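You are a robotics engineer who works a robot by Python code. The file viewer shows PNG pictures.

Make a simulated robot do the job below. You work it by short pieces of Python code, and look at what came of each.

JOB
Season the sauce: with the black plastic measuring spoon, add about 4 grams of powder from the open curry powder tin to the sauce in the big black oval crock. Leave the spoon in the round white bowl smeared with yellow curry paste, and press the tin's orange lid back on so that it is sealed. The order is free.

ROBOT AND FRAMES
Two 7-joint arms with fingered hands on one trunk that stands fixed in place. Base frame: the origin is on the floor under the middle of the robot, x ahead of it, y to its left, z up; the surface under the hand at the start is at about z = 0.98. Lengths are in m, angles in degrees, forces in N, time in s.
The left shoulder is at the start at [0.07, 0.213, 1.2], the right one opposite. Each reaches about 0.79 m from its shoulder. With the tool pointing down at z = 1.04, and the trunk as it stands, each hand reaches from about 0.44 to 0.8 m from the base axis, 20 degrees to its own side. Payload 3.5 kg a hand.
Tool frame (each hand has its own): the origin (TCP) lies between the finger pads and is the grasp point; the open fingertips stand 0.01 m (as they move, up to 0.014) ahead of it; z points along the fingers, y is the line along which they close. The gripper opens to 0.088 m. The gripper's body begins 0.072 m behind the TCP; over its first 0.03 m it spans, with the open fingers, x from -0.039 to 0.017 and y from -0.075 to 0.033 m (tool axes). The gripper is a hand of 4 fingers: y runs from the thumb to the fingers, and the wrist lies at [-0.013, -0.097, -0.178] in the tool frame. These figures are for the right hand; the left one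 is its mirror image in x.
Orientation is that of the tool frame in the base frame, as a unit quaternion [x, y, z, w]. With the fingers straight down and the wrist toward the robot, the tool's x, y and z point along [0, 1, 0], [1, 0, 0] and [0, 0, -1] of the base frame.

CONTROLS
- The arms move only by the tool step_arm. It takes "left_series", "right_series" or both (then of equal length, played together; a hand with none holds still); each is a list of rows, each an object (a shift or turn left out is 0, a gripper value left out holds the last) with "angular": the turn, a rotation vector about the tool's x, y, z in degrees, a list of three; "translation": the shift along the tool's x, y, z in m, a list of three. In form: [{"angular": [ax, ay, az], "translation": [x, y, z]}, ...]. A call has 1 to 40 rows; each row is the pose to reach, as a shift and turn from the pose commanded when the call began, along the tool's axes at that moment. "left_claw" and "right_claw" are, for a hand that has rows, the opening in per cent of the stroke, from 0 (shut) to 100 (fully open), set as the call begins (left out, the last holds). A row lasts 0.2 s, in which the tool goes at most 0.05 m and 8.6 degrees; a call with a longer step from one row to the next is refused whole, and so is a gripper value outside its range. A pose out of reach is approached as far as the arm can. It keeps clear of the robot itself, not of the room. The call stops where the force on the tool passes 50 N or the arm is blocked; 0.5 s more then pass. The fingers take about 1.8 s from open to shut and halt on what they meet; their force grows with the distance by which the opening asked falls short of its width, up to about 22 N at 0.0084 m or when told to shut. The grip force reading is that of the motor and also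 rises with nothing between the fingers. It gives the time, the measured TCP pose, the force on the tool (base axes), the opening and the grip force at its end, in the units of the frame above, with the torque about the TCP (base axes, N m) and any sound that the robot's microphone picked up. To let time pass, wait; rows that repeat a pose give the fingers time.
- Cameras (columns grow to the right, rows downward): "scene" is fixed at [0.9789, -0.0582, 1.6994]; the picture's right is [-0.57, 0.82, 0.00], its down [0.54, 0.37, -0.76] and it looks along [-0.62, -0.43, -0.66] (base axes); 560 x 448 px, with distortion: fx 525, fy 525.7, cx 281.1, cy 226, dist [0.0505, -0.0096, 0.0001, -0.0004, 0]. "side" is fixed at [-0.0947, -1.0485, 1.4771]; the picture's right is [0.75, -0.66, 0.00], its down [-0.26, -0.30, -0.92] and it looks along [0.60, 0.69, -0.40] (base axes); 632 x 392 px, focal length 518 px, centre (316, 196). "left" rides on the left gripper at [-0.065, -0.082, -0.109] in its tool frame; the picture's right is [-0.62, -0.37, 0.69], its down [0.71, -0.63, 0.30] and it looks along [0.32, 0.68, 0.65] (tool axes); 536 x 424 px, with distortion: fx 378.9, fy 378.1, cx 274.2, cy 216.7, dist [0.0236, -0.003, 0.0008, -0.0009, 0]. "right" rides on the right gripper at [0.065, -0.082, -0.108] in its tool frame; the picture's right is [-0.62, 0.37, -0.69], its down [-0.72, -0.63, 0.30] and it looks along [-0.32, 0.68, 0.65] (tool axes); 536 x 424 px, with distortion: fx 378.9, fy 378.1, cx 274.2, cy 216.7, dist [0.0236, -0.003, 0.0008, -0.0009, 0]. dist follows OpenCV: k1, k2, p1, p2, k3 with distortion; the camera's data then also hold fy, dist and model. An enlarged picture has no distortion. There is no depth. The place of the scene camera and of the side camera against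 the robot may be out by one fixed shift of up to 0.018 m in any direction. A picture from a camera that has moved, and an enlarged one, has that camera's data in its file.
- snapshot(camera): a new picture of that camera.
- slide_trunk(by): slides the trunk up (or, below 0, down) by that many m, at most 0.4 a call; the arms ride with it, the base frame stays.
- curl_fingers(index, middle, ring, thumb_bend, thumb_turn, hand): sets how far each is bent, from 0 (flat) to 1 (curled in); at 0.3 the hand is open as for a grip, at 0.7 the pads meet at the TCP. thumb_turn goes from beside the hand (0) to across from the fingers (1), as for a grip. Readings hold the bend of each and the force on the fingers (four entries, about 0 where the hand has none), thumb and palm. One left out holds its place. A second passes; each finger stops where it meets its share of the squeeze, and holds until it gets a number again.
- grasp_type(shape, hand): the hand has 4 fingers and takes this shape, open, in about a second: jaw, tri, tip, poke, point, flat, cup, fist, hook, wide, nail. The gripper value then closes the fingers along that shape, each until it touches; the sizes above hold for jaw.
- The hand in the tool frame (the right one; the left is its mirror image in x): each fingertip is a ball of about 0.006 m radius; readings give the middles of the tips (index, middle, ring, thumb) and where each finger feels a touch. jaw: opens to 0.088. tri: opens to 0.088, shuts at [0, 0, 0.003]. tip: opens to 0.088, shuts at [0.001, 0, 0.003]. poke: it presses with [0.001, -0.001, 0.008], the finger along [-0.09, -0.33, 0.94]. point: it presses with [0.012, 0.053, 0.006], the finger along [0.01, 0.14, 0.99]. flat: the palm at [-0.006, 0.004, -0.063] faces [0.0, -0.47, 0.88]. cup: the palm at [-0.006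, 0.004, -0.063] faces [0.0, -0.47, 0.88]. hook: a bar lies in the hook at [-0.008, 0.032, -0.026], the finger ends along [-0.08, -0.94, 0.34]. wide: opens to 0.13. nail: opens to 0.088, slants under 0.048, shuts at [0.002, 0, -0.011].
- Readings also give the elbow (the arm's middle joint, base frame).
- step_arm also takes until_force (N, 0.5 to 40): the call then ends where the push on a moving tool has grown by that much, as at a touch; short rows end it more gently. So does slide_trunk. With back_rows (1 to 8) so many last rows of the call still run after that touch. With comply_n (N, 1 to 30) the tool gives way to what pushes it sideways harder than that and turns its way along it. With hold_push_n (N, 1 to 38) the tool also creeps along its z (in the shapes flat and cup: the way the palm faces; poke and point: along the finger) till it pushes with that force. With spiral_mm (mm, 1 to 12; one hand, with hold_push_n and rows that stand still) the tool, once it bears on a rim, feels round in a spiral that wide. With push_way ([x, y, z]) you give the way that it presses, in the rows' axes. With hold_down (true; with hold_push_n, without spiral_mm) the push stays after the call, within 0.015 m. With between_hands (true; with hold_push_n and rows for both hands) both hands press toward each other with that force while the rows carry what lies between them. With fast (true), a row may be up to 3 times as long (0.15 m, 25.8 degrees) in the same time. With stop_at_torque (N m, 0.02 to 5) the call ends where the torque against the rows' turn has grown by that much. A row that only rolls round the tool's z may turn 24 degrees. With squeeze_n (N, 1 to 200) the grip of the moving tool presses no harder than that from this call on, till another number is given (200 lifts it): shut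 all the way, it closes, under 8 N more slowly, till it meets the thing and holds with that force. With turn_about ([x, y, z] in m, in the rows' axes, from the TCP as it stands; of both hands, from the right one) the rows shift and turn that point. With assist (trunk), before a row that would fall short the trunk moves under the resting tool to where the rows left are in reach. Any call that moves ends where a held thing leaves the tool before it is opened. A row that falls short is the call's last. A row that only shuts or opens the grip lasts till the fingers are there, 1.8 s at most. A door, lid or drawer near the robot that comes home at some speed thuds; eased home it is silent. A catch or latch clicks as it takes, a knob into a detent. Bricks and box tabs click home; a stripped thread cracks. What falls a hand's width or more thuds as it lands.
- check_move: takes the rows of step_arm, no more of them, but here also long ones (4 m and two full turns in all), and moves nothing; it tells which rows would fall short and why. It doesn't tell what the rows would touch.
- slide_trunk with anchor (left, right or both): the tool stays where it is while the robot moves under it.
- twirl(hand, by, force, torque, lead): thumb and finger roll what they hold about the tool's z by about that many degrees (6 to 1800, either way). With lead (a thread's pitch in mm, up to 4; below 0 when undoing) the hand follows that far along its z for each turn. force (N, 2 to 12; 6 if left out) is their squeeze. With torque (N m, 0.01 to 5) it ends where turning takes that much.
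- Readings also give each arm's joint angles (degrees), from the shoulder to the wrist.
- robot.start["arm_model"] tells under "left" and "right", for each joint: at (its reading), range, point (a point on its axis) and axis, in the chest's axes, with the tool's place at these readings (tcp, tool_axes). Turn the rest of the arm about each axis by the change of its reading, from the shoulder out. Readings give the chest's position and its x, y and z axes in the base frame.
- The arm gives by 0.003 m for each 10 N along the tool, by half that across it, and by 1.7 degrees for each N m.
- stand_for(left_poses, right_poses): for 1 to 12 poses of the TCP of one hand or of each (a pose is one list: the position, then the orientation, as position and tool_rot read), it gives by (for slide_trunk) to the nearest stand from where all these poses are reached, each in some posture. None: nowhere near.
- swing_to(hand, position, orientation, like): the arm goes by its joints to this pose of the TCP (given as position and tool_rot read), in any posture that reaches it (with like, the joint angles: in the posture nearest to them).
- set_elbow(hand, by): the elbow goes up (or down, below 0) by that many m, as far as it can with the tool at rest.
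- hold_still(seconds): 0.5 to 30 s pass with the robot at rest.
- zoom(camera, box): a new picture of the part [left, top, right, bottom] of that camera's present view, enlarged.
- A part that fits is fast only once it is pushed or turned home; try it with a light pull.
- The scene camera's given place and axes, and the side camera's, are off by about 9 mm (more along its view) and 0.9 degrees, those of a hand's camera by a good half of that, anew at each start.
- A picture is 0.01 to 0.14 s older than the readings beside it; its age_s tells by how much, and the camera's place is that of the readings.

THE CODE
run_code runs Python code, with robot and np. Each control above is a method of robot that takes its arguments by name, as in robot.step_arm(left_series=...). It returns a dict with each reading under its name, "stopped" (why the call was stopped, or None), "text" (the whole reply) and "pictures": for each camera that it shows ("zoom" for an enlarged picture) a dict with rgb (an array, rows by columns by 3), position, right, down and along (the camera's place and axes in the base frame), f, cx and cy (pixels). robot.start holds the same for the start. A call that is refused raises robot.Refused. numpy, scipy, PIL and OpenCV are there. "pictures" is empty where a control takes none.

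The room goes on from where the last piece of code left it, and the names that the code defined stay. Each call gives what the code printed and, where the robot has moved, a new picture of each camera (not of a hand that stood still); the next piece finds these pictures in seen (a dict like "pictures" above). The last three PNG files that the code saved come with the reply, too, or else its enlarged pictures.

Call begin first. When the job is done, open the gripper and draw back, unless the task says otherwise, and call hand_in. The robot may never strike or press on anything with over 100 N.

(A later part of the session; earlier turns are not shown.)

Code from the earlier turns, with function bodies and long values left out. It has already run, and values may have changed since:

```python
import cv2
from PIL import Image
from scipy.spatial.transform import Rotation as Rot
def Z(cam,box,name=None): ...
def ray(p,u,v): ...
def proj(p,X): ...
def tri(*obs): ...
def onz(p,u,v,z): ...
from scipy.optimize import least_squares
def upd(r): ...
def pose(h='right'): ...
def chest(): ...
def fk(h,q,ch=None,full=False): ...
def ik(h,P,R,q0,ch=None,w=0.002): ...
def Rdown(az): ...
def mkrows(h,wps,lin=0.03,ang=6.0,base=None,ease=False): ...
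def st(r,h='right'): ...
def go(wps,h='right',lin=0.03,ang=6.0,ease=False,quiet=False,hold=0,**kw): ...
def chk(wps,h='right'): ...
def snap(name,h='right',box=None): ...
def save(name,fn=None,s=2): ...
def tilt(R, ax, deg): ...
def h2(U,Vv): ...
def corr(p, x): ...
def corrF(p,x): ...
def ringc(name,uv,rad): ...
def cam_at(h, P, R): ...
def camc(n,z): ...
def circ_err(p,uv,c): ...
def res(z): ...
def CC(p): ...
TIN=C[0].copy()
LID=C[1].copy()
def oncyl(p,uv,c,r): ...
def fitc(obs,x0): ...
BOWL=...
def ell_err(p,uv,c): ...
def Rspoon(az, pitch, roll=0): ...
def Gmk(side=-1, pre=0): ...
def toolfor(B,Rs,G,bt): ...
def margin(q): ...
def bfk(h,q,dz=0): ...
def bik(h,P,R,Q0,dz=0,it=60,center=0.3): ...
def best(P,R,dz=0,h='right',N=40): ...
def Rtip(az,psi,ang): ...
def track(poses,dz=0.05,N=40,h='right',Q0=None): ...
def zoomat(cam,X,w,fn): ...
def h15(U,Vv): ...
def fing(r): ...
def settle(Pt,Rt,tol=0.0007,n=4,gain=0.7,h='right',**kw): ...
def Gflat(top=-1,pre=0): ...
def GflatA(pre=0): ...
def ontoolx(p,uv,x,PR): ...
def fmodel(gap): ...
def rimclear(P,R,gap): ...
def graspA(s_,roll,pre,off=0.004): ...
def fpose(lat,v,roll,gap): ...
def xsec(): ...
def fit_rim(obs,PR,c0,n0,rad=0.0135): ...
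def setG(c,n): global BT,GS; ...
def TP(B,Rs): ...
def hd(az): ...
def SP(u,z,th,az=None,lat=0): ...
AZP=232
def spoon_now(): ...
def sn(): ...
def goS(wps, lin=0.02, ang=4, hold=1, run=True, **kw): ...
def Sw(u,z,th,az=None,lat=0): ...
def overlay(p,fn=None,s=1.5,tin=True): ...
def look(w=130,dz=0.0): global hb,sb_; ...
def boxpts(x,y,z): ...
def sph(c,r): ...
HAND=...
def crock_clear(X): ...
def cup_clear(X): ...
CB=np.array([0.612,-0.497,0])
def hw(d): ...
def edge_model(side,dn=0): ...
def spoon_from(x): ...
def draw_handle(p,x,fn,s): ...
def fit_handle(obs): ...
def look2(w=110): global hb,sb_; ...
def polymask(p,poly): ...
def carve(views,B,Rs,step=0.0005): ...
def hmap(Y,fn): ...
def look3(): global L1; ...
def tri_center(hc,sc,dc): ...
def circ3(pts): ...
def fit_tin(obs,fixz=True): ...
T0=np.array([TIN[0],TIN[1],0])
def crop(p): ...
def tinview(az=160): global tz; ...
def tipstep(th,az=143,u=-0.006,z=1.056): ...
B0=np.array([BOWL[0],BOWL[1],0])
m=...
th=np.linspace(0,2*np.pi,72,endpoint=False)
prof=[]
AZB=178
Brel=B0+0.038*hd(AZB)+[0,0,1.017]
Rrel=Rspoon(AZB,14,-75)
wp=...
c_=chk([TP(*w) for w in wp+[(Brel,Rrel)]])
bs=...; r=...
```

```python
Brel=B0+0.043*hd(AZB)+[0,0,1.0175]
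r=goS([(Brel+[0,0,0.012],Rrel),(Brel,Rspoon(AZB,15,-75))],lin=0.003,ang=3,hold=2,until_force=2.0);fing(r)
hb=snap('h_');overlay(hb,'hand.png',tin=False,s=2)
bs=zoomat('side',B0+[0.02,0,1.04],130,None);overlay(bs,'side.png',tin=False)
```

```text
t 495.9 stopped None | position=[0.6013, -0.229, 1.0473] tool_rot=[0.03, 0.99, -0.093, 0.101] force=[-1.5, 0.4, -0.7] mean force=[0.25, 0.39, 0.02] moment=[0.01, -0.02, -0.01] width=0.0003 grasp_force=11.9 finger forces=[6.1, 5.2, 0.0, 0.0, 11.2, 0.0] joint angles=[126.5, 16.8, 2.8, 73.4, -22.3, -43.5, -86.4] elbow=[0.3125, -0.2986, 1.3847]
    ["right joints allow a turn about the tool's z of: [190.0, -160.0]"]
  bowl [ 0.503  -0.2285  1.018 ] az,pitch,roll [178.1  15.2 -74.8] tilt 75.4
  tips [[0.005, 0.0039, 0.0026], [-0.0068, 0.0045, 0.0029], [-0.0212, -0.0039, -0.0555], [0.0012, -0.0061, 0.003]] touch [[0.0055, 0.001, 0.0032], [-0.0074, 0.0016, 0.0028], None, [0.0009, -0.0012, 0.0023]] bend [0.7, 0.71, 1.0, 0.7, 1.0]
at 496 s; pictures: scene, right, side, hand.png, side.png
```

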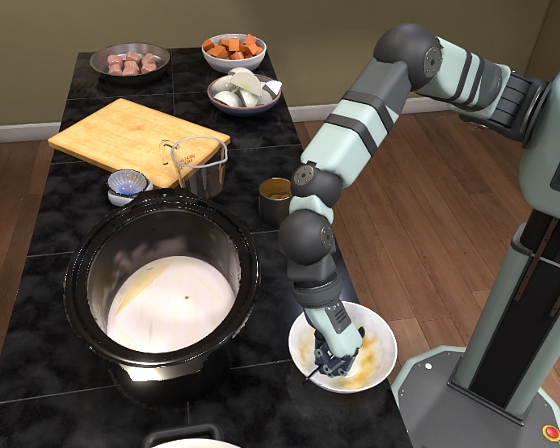

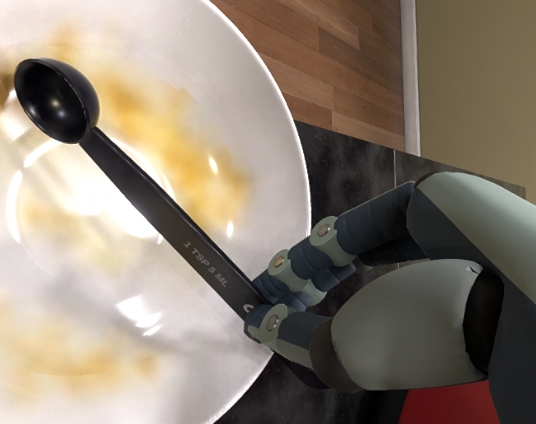

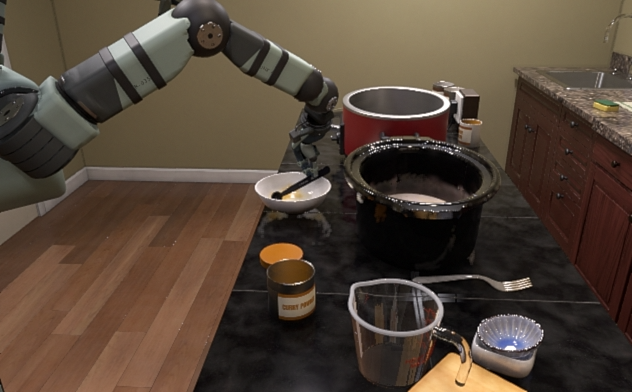

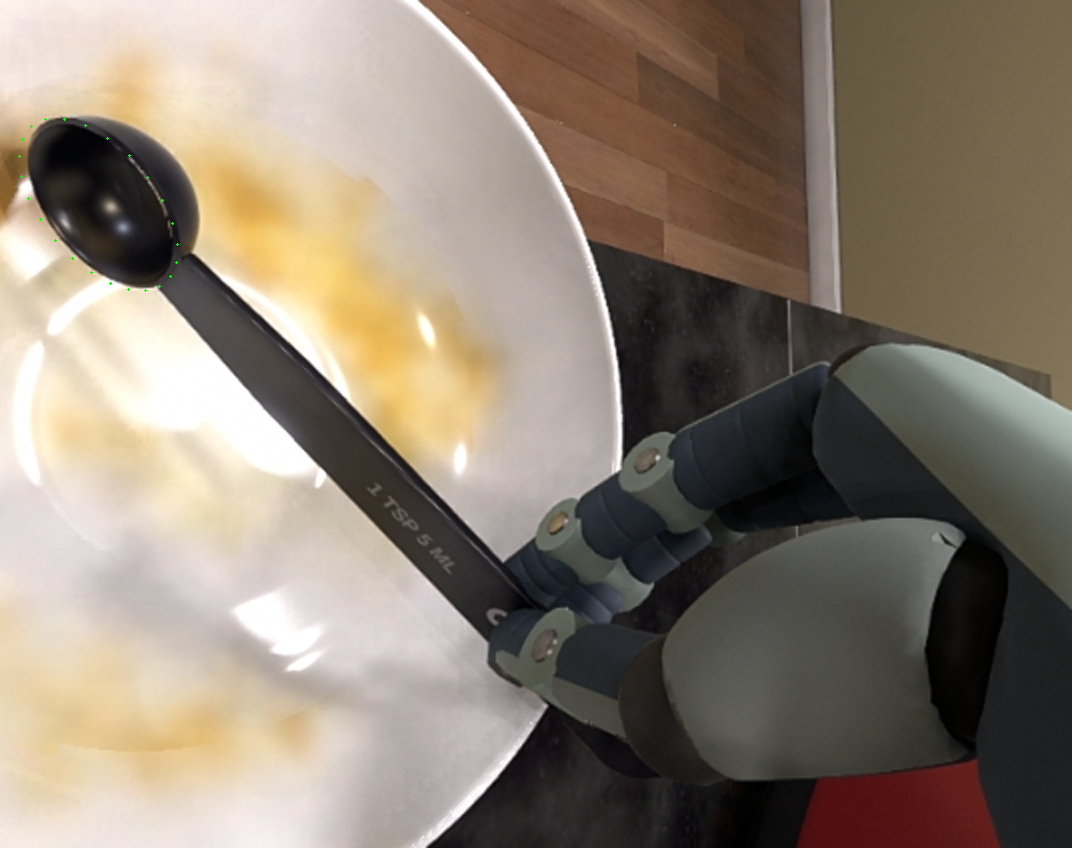

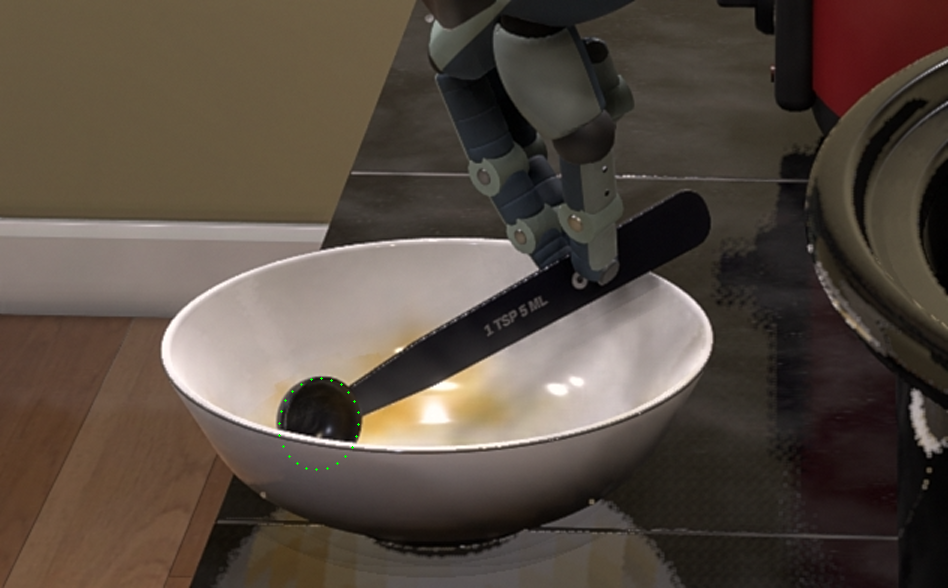

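```python
r=goS([(Brel+[0,0,-0.005],Rspoon(AZB,16.5,-75))],lin=0.002,ang=1,hold=2,until_force=2.0);fing(r)
P,R=pose()
r=go([(P,R)],hold=5,right_claw=22);fing(r);print(r.get('sound'))
snap('h_');save('h_','hand.png')
bs=zoomat('side',B0+[0.02,0,1.04],130,'side.png')
```

```text
t 497.1 stopped None | position=[0.599, -0.2286, 1.0431] tool_rot=[0.032, 0.989, -0.092, 0.113] force=[0.1, -0.1, 1.5] mean force=[0.1, -0.1, 1.4] moment=[-0.01, -0.01, 0.0] width=0.0014 grasp_force=11.8 finger forces=[5.5, 5.8, 0.0, 0.0, 11.6, 0.0] joint angles=[127.1, 16.7, 2.1, 75.6, -22.5, -40.6, -87.4] elbow=[0.3099, -0.2992, 1.3892]
    ["right joints allow a turn about the tool's z of: [190.0, -160.0]"]
  bowl [ 0.5014 -0.2279  1.0114] az,pitch,roll [178.   16.6 -75. ] tilt 75.6
  tips [[0.0073, 0.0045, 0.0033], [-0.0071, 0.0042, 0.0022], [-0.0212, -0.0039, -0.0555], [-0.0001, -0.0063, 0.0025]] touch [[0.0065, 0.0008, 0.0025], [-0.0071, -0.0003, 0.002], None, [0.0001, -0.0015, 0.0021]] bend [0.71, 0.71, 1.0, 0.69, 1.0]
t 499.5 stopped None | position=[0.599, -0.2286, 1.0427] tool_rot=[0.032, 0.989, -0.092, 0.112] force=[-0.6, -0.4, 0.2] mean force=[-0.17, -0.01, 0.28] moment=[0.04, 0.0, 0.01] width=0.0209 grasp_force=0.0 finger forces=[0.0, 0.1, 0.1, 0.0, 0.1, 0.1] joint angles=[127.0, 16.7, 2.1, 75.6, -22.5, -40.7, -87.4] elbow=[0.3134, -0.2962, 1.3854]
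    ["right joints allow a turn about the tool's z of: [190.0, -160.0]"]
  tips [[0.0075, 0.015, 0.0028], [-0.0067, 0.0163, 0.0031], [-0.0207, -0.0057, -0.0457], [-0.0001, -0.0172, 0.0019]] touch None bend [0.62, 0.61, 0.95, 0.6, 1.0]
None
at 500 s; pictures: scene, right, side, hand.png, side.png
```

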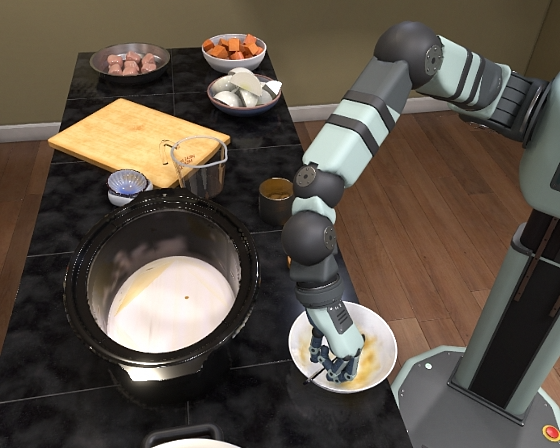

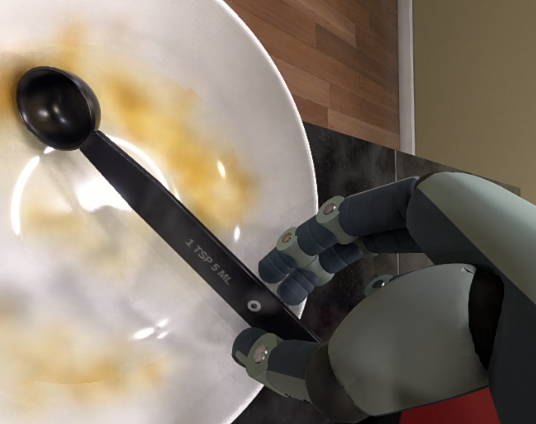

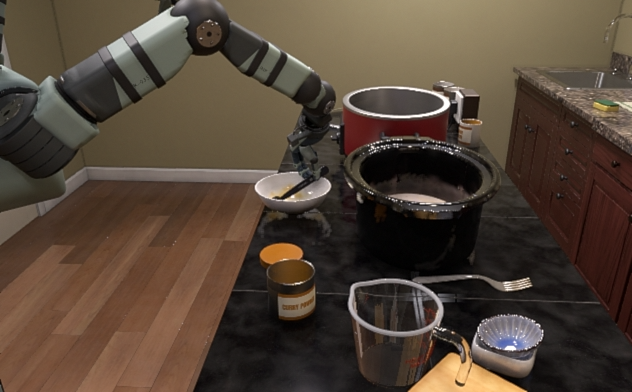

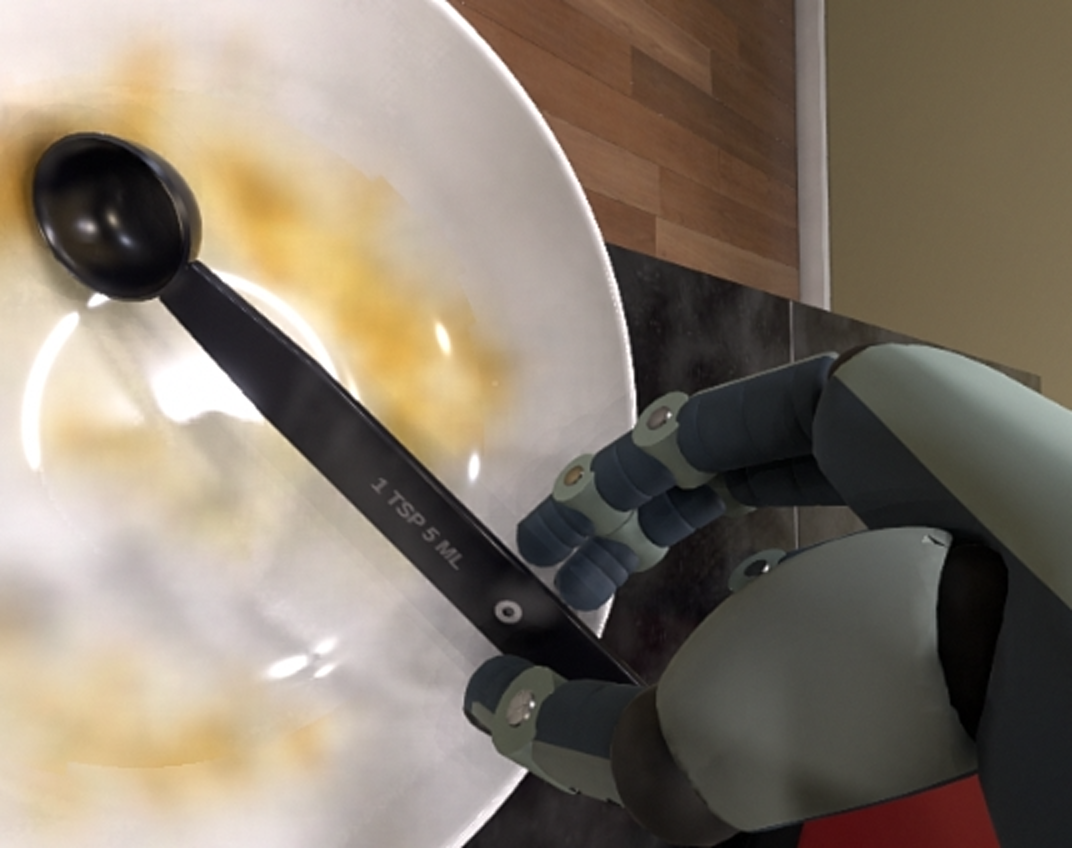

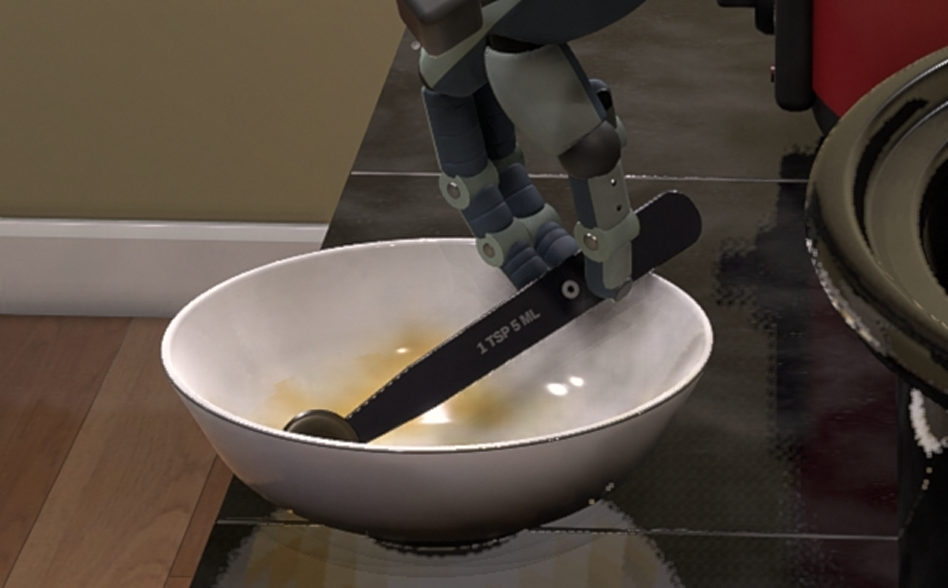

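```python
P,R=pose()
r=go([(P+[0,0.002,0.02],R)],lin=0.003,hold=1,quiet=True)
r=go([(P+[-0.01,0.0,0.10],R)],lin=0.012,hold=3);print(r.get('sound'))
snap('h_');save('h_','hand.png')
bs=zoomat('side',B0+[0.02,0,1.04],130,'side.png')
```

```text
t 503.5 stopped None | position=[0.5893, -0.2309, 1.1432] tool_rot=[0.032, 0.989, -0.092, 0.112] force=[0.9, 0.0, -0.2] mean force=[-0.03, -0.32, 0.15] moment=[0.0, -0.01, -0.01] width=0.0209 grasp_force=0.1 finger forces=[0.1, 0.0, 0.0, 0.1, 0.0, 0.0] joint angles=[139.1, 17.1, 2.2, 76.0, -22.6, -51.2, -82.4] elbow=[0.2775, -0.2973, 1.4361]
    ["right joints allow a turn about the tool's z of: [180.0, -150.0]"]
None
at 504 s; pictures: scene, right, side, hand.png, side.png
```

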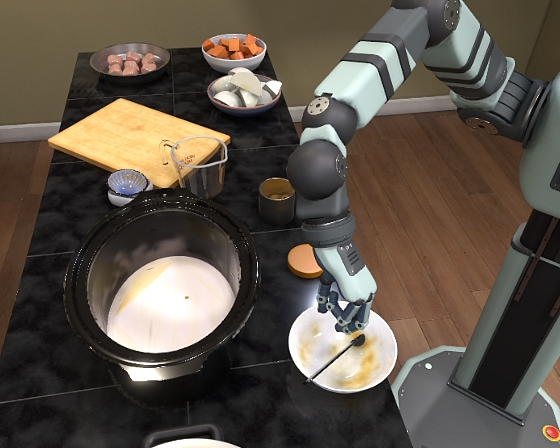

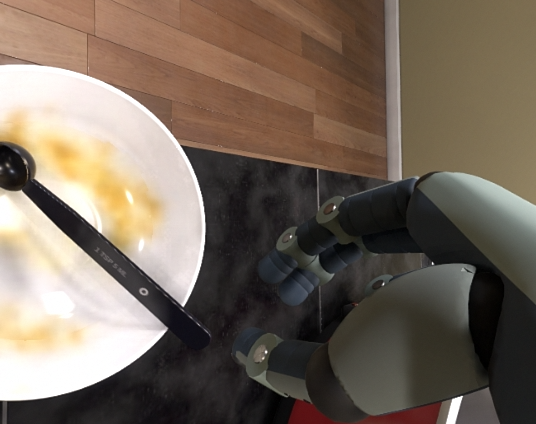

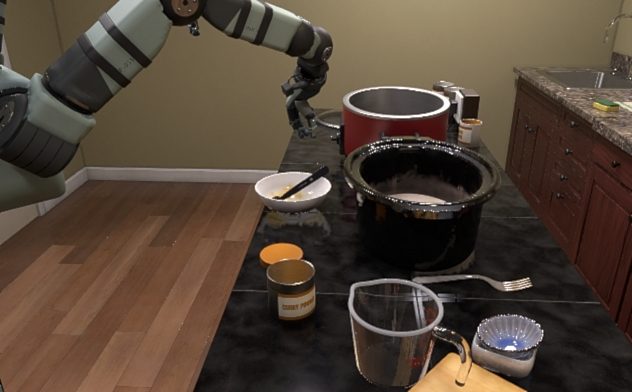

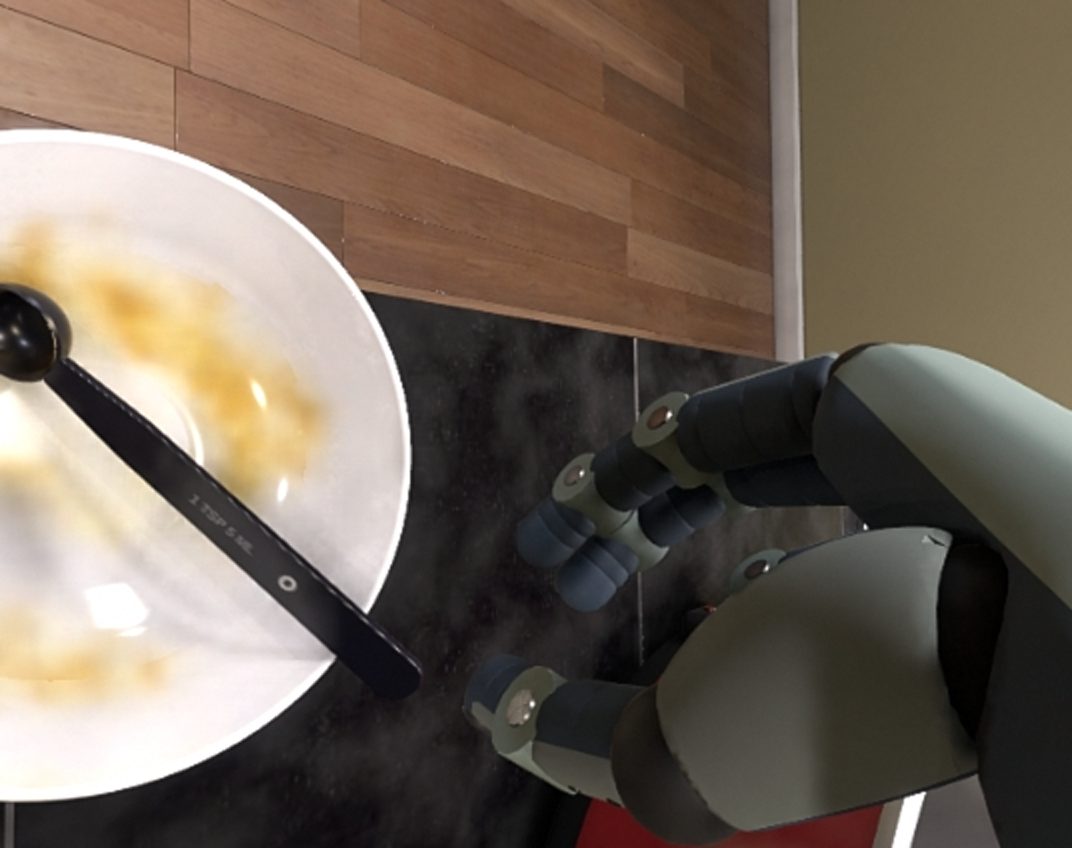

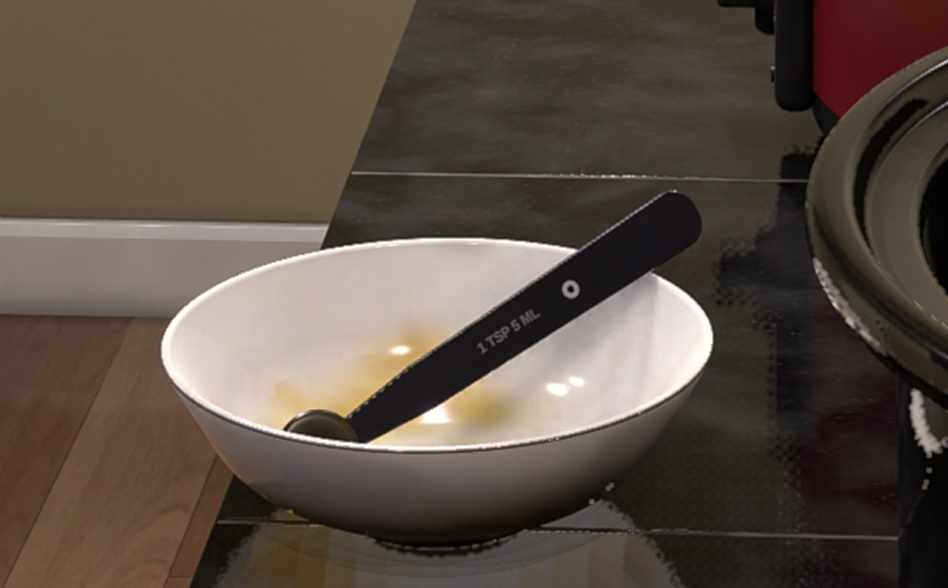

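```python
for az in(-30,0,20,45,70):
    o=[]
    for X in([LID[0],LID[1],0.992],[TIN[0],TIN[1],1.055]):
        b=best(np.array(X),Rdown(az),dz=0.04);H_=X+Rdown(az).apply(HAND)
        o.append((None if b is None else (b[0].round(0).tolist(),round(b[1],1)),crock_clear(H_).round(3),cup_clear(H_).round(3)))
    print(az,o)
AZL=30
P,R=pose()
wp=[(np.array([0.50,-0.29,1.17]),Rdown(60)),(np.array([LID[0],LID[1],1.13]),Rdown(AZL))]
c_=chk(wp+[(np.array([LID[0],LID[1],0.992]),Rdown(AZL)),(np.array([LID[0],LID[1],1.1]),Rdown(AZL)),(np.array([TIN[0],TIN[1],1.1]),Rdown(AZL)),(np.array([TIN[0],TIN[1],1.05]),Rdown(AZL))])
if 'every row' in c_['text']:
    r=go(wp,lin=0.02,ang=5,hold=1)
    r=upd(robot.grasp_type(shape='jaw',hand='right'));fing(r)
```

```text
-30 [(([149.0, 81.0, 26.0, 134.0, 72.0, 35.0, -14.0], np.float64(10.1)), np.float64(0.075), np.float64(0.199)), (([68.0, 119.0, 115.0, 127.0, 60.0, 12.0, -50.0], np.float64(17.2)), np.float64(0.104), np.float64(0.058))]
0 [(([-47.0, 78.0, -128.0, 128.0, 64.0, 20.0, -68.0], np.float64(15.6)), np.float64(0.064), np.float64(0.192)), (([79.0, 120.0, 106.0, 116.0, 56.0, -8.0, -88.0], np.float64(27.2)), np.float64(0.095), np.float64(0.066))]
20 [(([119.0, 102.0, 63.0, 122.0, 57.0, 4.0, -91.0], np.float64(22.5)), np.float64(0.063), np.float64(0.176)), (([67.0, 118.0, 111.0, 108.0, 52.0, -25.0, -107.0], np.float64(29.0)), np.float64(0.092), np.float64(0.068))]
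45 [(([61.0, 96.0, 113.0, 111.0, 50.0, -18.0, -114.0], np.float64(32.6)), np.float64(0.075), np.float64(0.146)), (([47.0, 113.0, 124.0, 95.0, 56.0, -43.0, -133.0], np.float64(22.6)), np.float64(0.105), np.float64(0.057))]
70 [(([137.0, 34.0, -39.0, 100.0, -50.0, -37.0, -92.0], np.float64(33.0)), np.float64(0.066), np.float64(0.135)), (([153.0, 47.0, -59.0, 83.0, -61.0, -61.0, -89.0], np.float64(16.5)), np.float64(0.103), np.float64(0.056))]
every row is in reach
right fingertips at the last pose, as now bent (base frame): [[0.319, -0.503, 1.047], [0.327, -0.515, 1.047], [0.315, -0.538, 1.096], [0.295, -0.525, 1.048]]
t 507.5 stopped None | position=[0.3901, -0.3866, 1.1297] tool_rot=[0.501, 0.865, 0.0, -0.003] force=[0.2, 0.1, 0.4] moment=[-0.04, -0.01, 0.02] width=0.0209 grasp_force=0.1 finger forces=[0.0, 0.0, 0.0, 0.1, 0.1, 0.0] joint angles=[170.2, 19.4, -47.5, 119.7, -35.4, -27.6, -60.3] elbow=[0.1355, -0.3339, 1.5032]
    ["right joints allow a turn about the tool's z of: [80.0, -160.0]"]
  tips [[0.0052, 0.0484, 0.0032], [-0.0092, 0.0472, 0.0047], [-0.0232, 0.0445, 0.0025], [-0.0003, -0.049, 0.002]] touch None bend [0.31, 0.32, 0.35, 0.34, 0.99]
at 508 s; pictures: scene, right, side
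```

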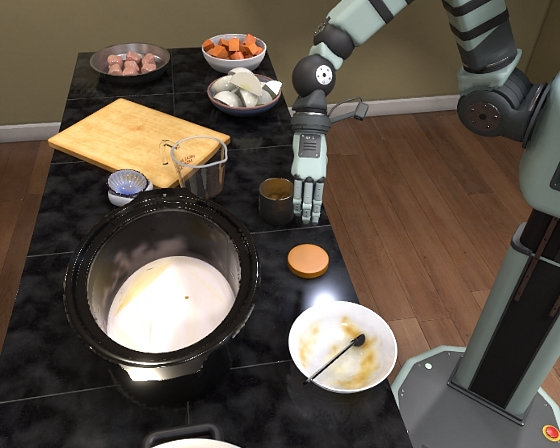

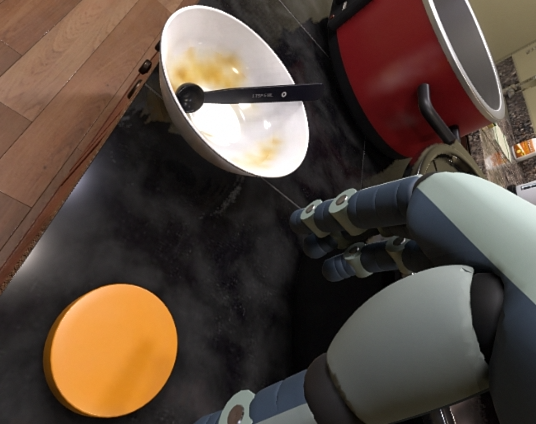

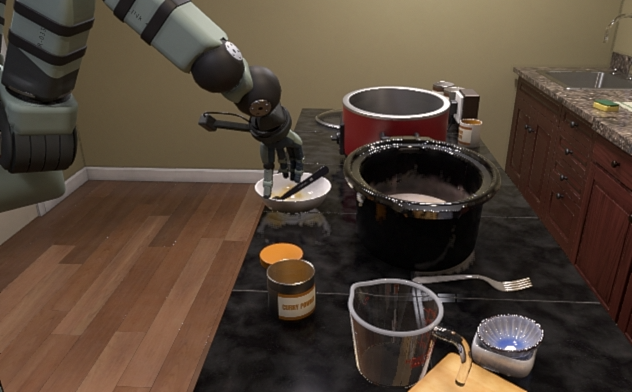

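```python
P,R=pose()
for cl in(86,100):
    r=go([(P,R)],hold=3,right_claw=cl,squeeze_n=8,quiet=True);print(cl,r['right_width']);fing(r)
TS=zoomat('scene',T0+[0,0,1.02],80,'tin_scene.png')
TD=zoomat('side',T0+[0,0,1.025],130,'tin_side.png')
LH=snap('lh',box=[20,270,205,424]);Image.fromarray(cv2.resize(LH['rgb'],None,fx=1.5,fy=1.5,interpolation=cv2.INTER_CUBIC)).save('lid_h.png')
```

```text
86 0.0764
  tips [[0.0053, 0.0454, 0.0037], [-0.0087, 0.0441, 0.0034], [-0.0234, 0.0439, 0.0001], [0.0001, -0.0438, 0.0034]] touch None bend [0.35, 0.35, 0.36, 0.35, 0.98]
100 0.082
  tips [[0.0048, 0.0475, 0.0031], [-0.0088, 0.0501, 0.0025], [-0.0224, 0.05, 0.0002], [-0.0004, -0.0496, 0.0007]] touch None bend [0.31, 0.3, 0.3, 0.34, 0.98]
at 518 s; pictures: scene, side, tin_scene.png, tin_side.png, lid_h.png
```

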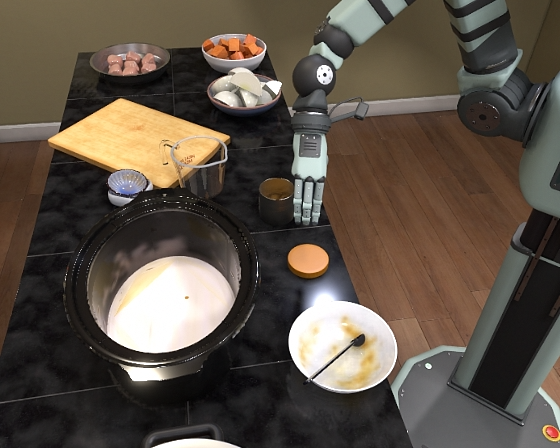

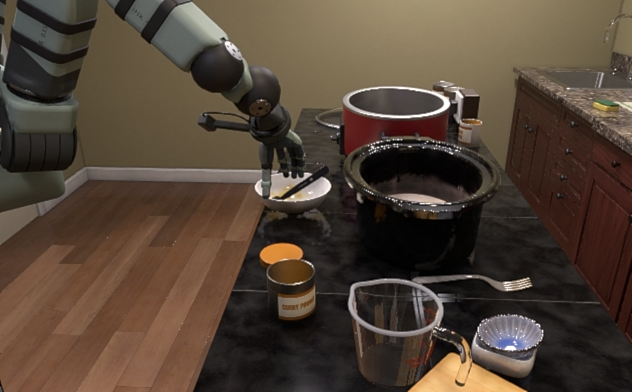

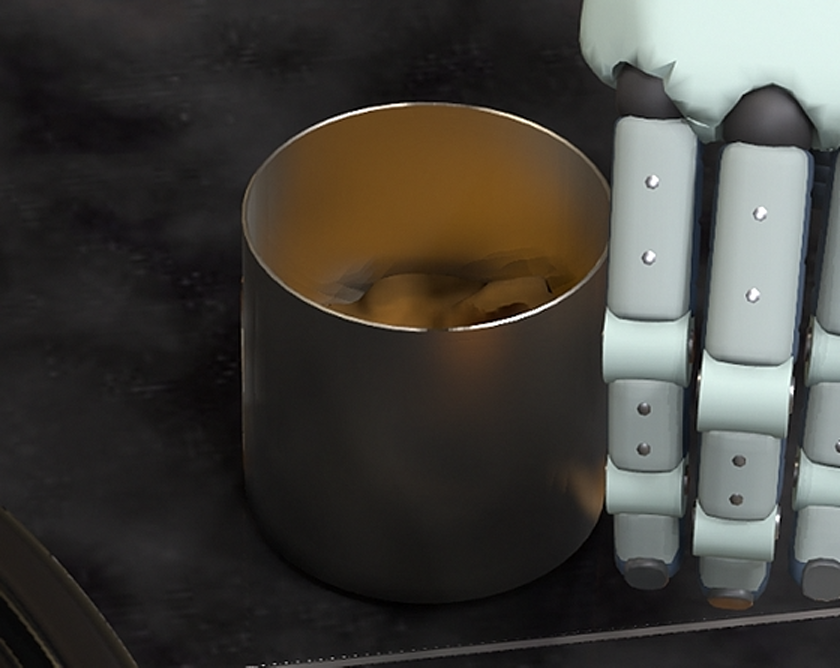

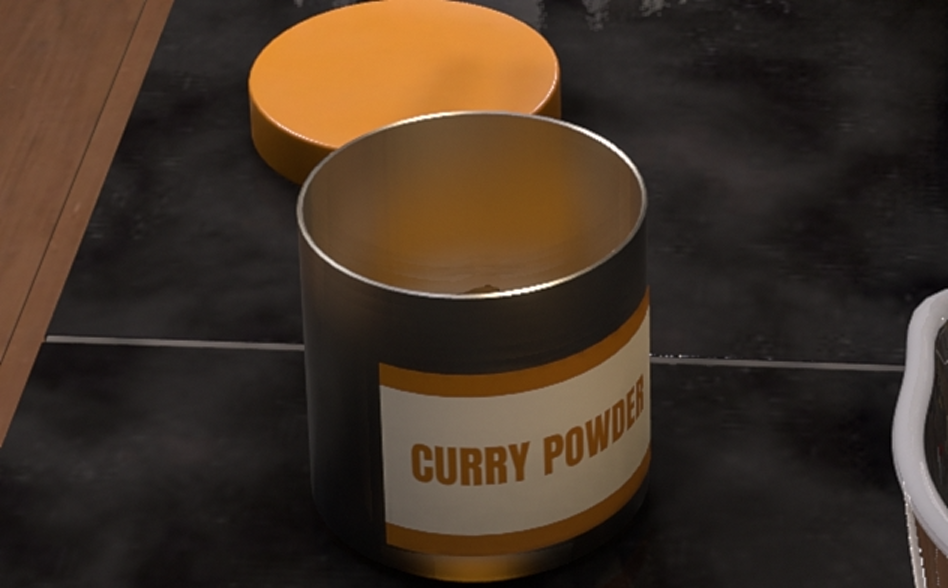

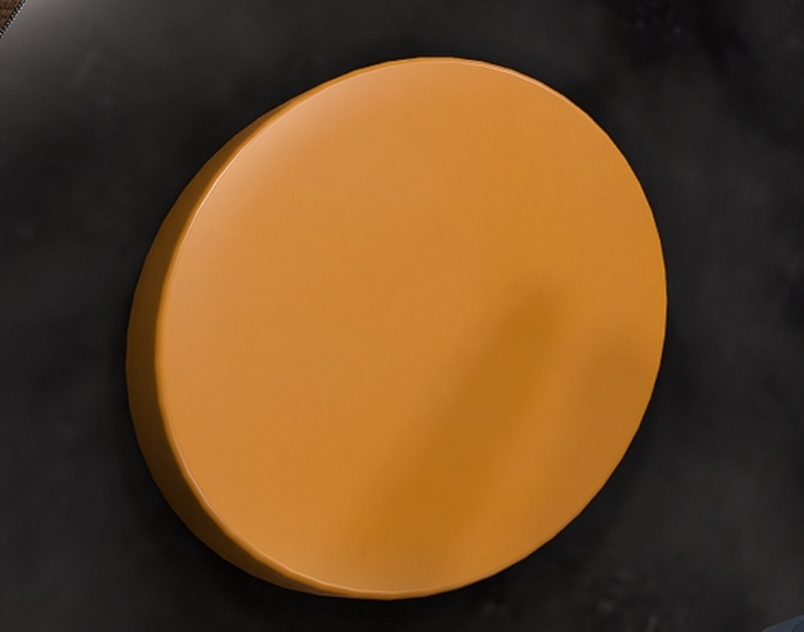

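```python
from scipy.ndimage import map_coordinates, gaussian_filter
from scipy.optimize import minimize
TH=np.linspace(0,2*np.pi,120,endpoint=False);CIR=np.c_[np.cos(TH),np.sin(TH),0*TH]
def rim_pts(p,c,w=9):
    # brightest thin line near the projected circle
    q=CC(p);g=p['rgb'].astype(float).min(2);g=gaussian_filter(g,0.7)-gaussian_filter(g,3)
    uv=proj(q,np.array(c[:3])+CIR*c[3]);t=np.roll(uv,-1,0)-np.roll(uv,1,0);n=np.c_[t[:,1],-t[:,0]];n/=np.linalg.norm(n,axis=1)[:,None]
    s=np.arange(-w,w+.01,0.2);out=[]
    for a,b in zip(uv,n):
        X=a+s[:,None]*b
        if X.min()<3 or X[:,0].max()>g.shape[1]-4 or X[:,1].max()>g.shape[0]-4: continue
        v=map_coordinates(g,[X[:,1],X[:,0]],order=1);i=v.argmax()
        if v[i]>7 and 0<i<len(s)-1: out.append(X[i])
    return np.array(out)
def rim_res(p,pts,c):
    q=CC(p);return np.array([ (np.linalg.norm(onz(q,*uv,c[2])[:2]-c[:2])-c[3])*1000 for uv in pts])
def fit_tin2(ps,c0,free=(0,1,2,3)):
    c0=np.array(c0,float);pts=[rim_pts(p,c0) for p in ps];free=list(free)
    def full(x): c=c0.copy();c[free]=x;return c
    s=least_squares(lambda x:np.concatenate([rim_res(p,l,full(x)) for p,l in zip(ps,pts)]),c0[free],loss='cauchy',f_scale=0.2,x_scale=0.001)
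    print('tin',full(s.x).round(4),[len(l) for l in pts],'med res mm',np.median(np.abs(s.fun)).round(3));return full(s.x)
t2=fit_tin2([TS,TD],TIN);t2=fit_tin2([TS,TD],t2)
fit_tin2([TS],t2,(0,1));fit_tin2([TD],t2,(0,1))
def orange(p):
    a=p['rgb'].astype(float);return gaussian_filter((a[...,0]-a[...,2])/(a.sum(2)+60),0.6)
def lid_hull(q,c,rx,ry,r,h):
    Rl=Rot.from_rotvec([rx,ry,0]);e=0.0007
    X=np.concatenate([CIR*(r-e),CIR*r+[0,0,-e],CIR*r+[0,0,-h]]);uv=proj(q,np.array(c)+Rl.apply(X)).astype(np.float32)
    return cv2.convexHull(uv)
def lid_edges(p,par,w=10,thr=0.1):
    q=CC(p);hull=lid_hull(q,par[:3],*par[3:])[:,0].astype(float);o=orange(p);lum=p['rgb'].astype(float)
    d=np.r_[0,np.cumsum(np.linalg.norm(np.diff(np.r_[hull,hull[:1]],axis=0),axis=1))];t=np.linspace(0,d[-1],160,endpoint=False);H_=np.r_[hull,hull[:1]]
    uv=np.c_[np.interp(t,d,H_[:,0]),np.interp(t,d,H_[:,1])];tt=np.roll(uv,-1,0)-np.roll(uv,1,0);n=np.c_[tt[:,1],-tt[:,0]];n/=np.linalg.norm(n,axis=1)[:,None]
    if ((uv-uv.mean(0))*n).sum()<0: n=-n
    rb=gaussian_filter(lum[...,0]-lum[...,2],0.6);s=np.arange(-w,w+.01,0.2);out=[]
    for a,b in zip(uv,n):
        X=a+s[:,None]*b
        if X.min()<2 or X[:,0].max()>o.shape[1]-3 or X[:,1].max()>o.shape[0]-3: continue
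        v=map_coordinates(rb,[X[:,1],X[:,0]],order=1)
        if v[:8].mean()<25 or v[-8:].mean()>0.35*v[:8].mean(): continue
        gq=np.gradient(v);i=gq.argmin()
        if 3<i<len(s)-4: out.append(X[i])
    return np.array(out)
def fit_lid(ps,par0,free,w=10,show=None,it=2):
    par=np.array(par0,float);free=list(free)
    for k in range(it):
        pts=[lid_edges(p,par,w if k==0 else 6) for p in ps];qs=[CC(p) for p in ps]
        def full(x): c=par.copy();c[free]=x;return c
        def f(x):
            c=full(x);o=[]
            for q,l in zip(qs,pts):
                hull=lid_hull(q,c[:3],*c[3:]);sc=np.linalg.norm(c[:3]-q['position'])/q['f']*1000
                o+=[cv2.pointPolygonTest(hull,(float(u),float(v)),True)*sc for u,v in l]
            return np.array(o)
        xs=np.array([.001,.001,.001,.02,.02,.001,.001])[free];x0=par[free].copy()
        s=least_squares(lambda y:f(x0+(y-1)*xs),np.ones(len(free)),loss='cauchy',f_scale=0.2,diff_step=0.02);par=full(x0+(s.x-1)*xs)
    print('lid',par[:3].round(4),'tilt',np.degrees(par[3:5]).round(1),'r,h',par[5:].round(4),[len(l) for l in pts],'med res mm',np.median(np.abs(s.fun)).round(3))
    if show:
        for p,l,fn in zip(ps,pts,show):
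            im=cv2.resize(p['rgb'],None,fx=1.5,fy=1.5,interpolation=cv2.INTER_CUBIC).copy()
            for u,v in lid_hull(CC(p),par[:3],*par[3:])[:,0]: cv2.circle(im,(int(round((u+.5)*1.5-.5)),int(round((v+.5)*1.5-.5))),1,(0,200,255),-1)
            for u,v in l: cv2.circle(im,(int(round((u+.5)*1.5-.5)),int(round((v+.5)*1.5-.5))),1,(0,255,0),-1)
            Image.fromarray(im).save(fn)
    return par
LS=zoomat('scene',[LID[0],LID[1],0.987],80,None);LD=zoomat('side',[LID[0],LID[1],0.987],100,None)
lp=fit_lid([LH,LS,LD],[LID[0],LID[1],0.9932,0,0,0.0383,0.0127],(0,1,2,5,6),show=['a.png','b.png','c.png'])
for p in(LH,LS,LD): fit_lid([p],lp,(0,1))
```

```text
tin [ 0.3095 -0.5186  1.0496  0.0357] [118, 120] med res mm 0.189
tin [ 0.3095 -0.5186  1.0496  0.0357] [118, 120] med res mm 0.183
tin [ 0.3098 -0.5189  1.0496  0.0357] [118] med res mm 0.239
tin [ 0.3094 -0.5185  1.0496  0.0357] [120] med res mm 0.112
lid [ 0.3882 -0.3894  0.9936] tilt [0. 0.] r,h [0.0384 0.0136] [159, 160, 88] med res mm 0.177
lid [ 0.3881 -0.3893  0.9936] tilt [0. 0.] r,h [0.0384 0.0136] [158] med res mm 0.051
lid [ 0.3883 -0.3898  0.9936] tilt [0. 0.] r,h [0.0384 0.0136] [159] med res mm 0.054
lid [ 0.3896 -0.3896  0.9936] tilt [0. 0.] r,h [0.0384 0.0136] [104] med res mm 0.087
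at 520 s; pictures: a.png, b.png, c.png
```

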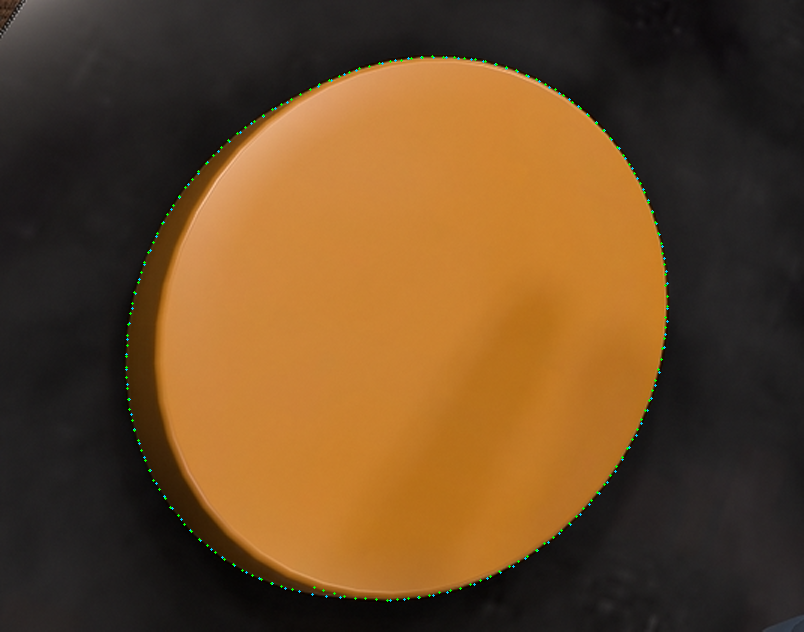

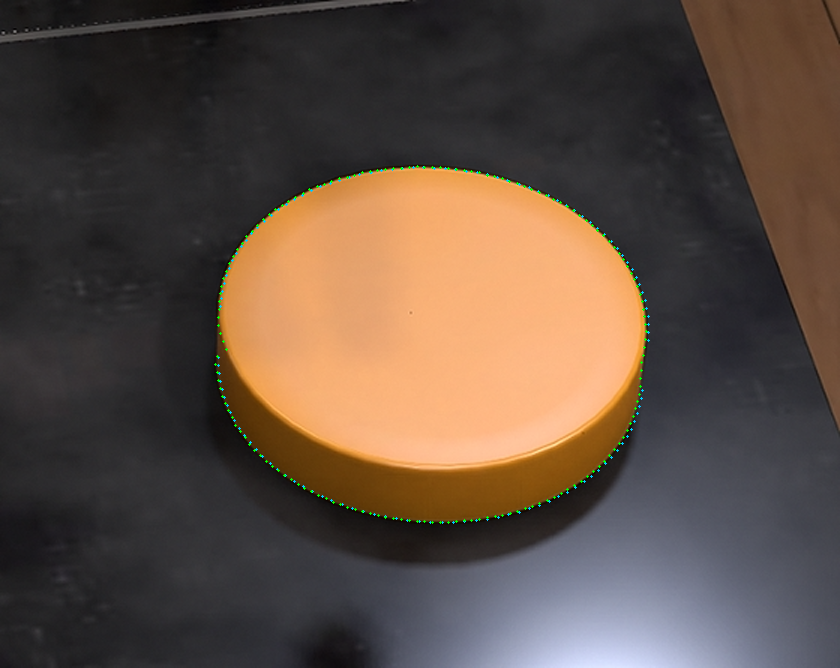

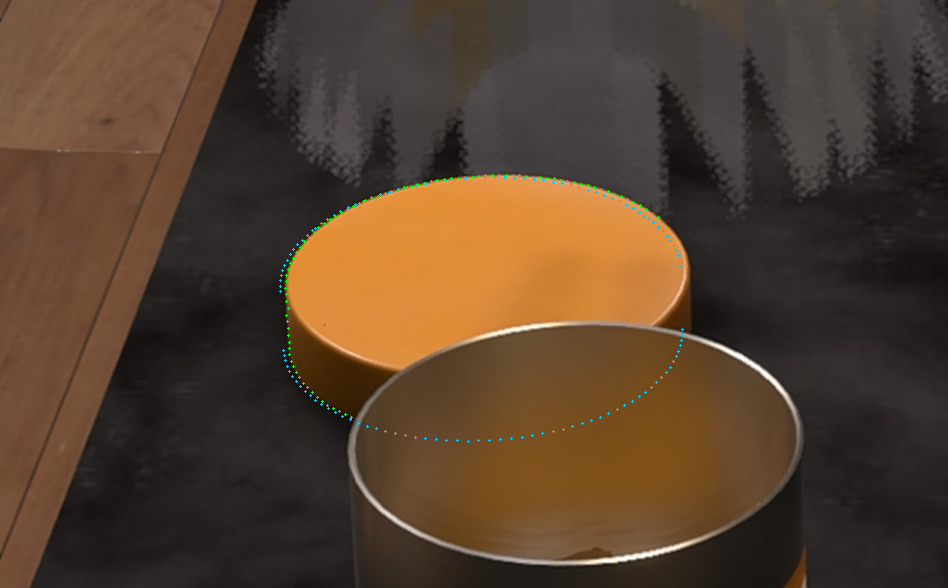

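```python
TIN[:]=t2;T0=np.array([TIN[0],TIN[1],0]);RL=Rdown(AZL)
Pg=np.array([lp[0],lp[1],0.992])+RL.apply([0.004,0,0])
r=go([(Pg+[0,0,0.02],RL)],lin=0.015,hold=2,right_claw=100,quiet=True)
settle(Pg+[0,0,0.012],RL)
P,R=pose()
r=go([(np.r_[Pg[:2],0.9925],RL)],lin=0.002,hold=2,until_force=3);fing(r);print(pose()[0]-Pg)
snap('h_');save('h_','hand.png')
LS=zoomat('scene',[LID[0],LID[1],1.0],90,'sc.png');LD=zoomat('side',[LID[0],LID[1],1.0],120,'sd.png')
```

```text
settled err [-0.0008  0.0011  0.0004] 0.48
t 529.5 stopped None | position=[0.386, -0.3873, 0.9937] tool_rot=[0.501, 0.865, 0.002, 0.0] force=[-0.2, -0.4, 0.4] mean force=[-0.33, 0.25, 0.04] moment=[0.02, 0.02, -0.01] width=0.082 grasp_force=0.0 finger forces=[0.0, 0.0, 0.1, 0.0, 0.0, 0.0] joint angles=[142.4, 26.9, -47.2, 119.9, -48.8, -5.7, -71.2] elbow=[0.2388, -0.3649, 1.427]
    ["right joints allow a turn about the tool's z of: [270.0, -160.0]"]
  tips [[0.0048, 0.0475, 0.0031], [-0.0088, 0.0501, 0.0025], [-0.0224, 0.05, 0.0002], [-0.0004, -0.0496, 0.0007]] touch None bend [0.31, 0.3, 0.3, 0.34, 0.98]
[-0.0002 -0.0014  0.0017]
at 532 s; pictures: scene, right, side, hand.png, sc.png, sd.png
```

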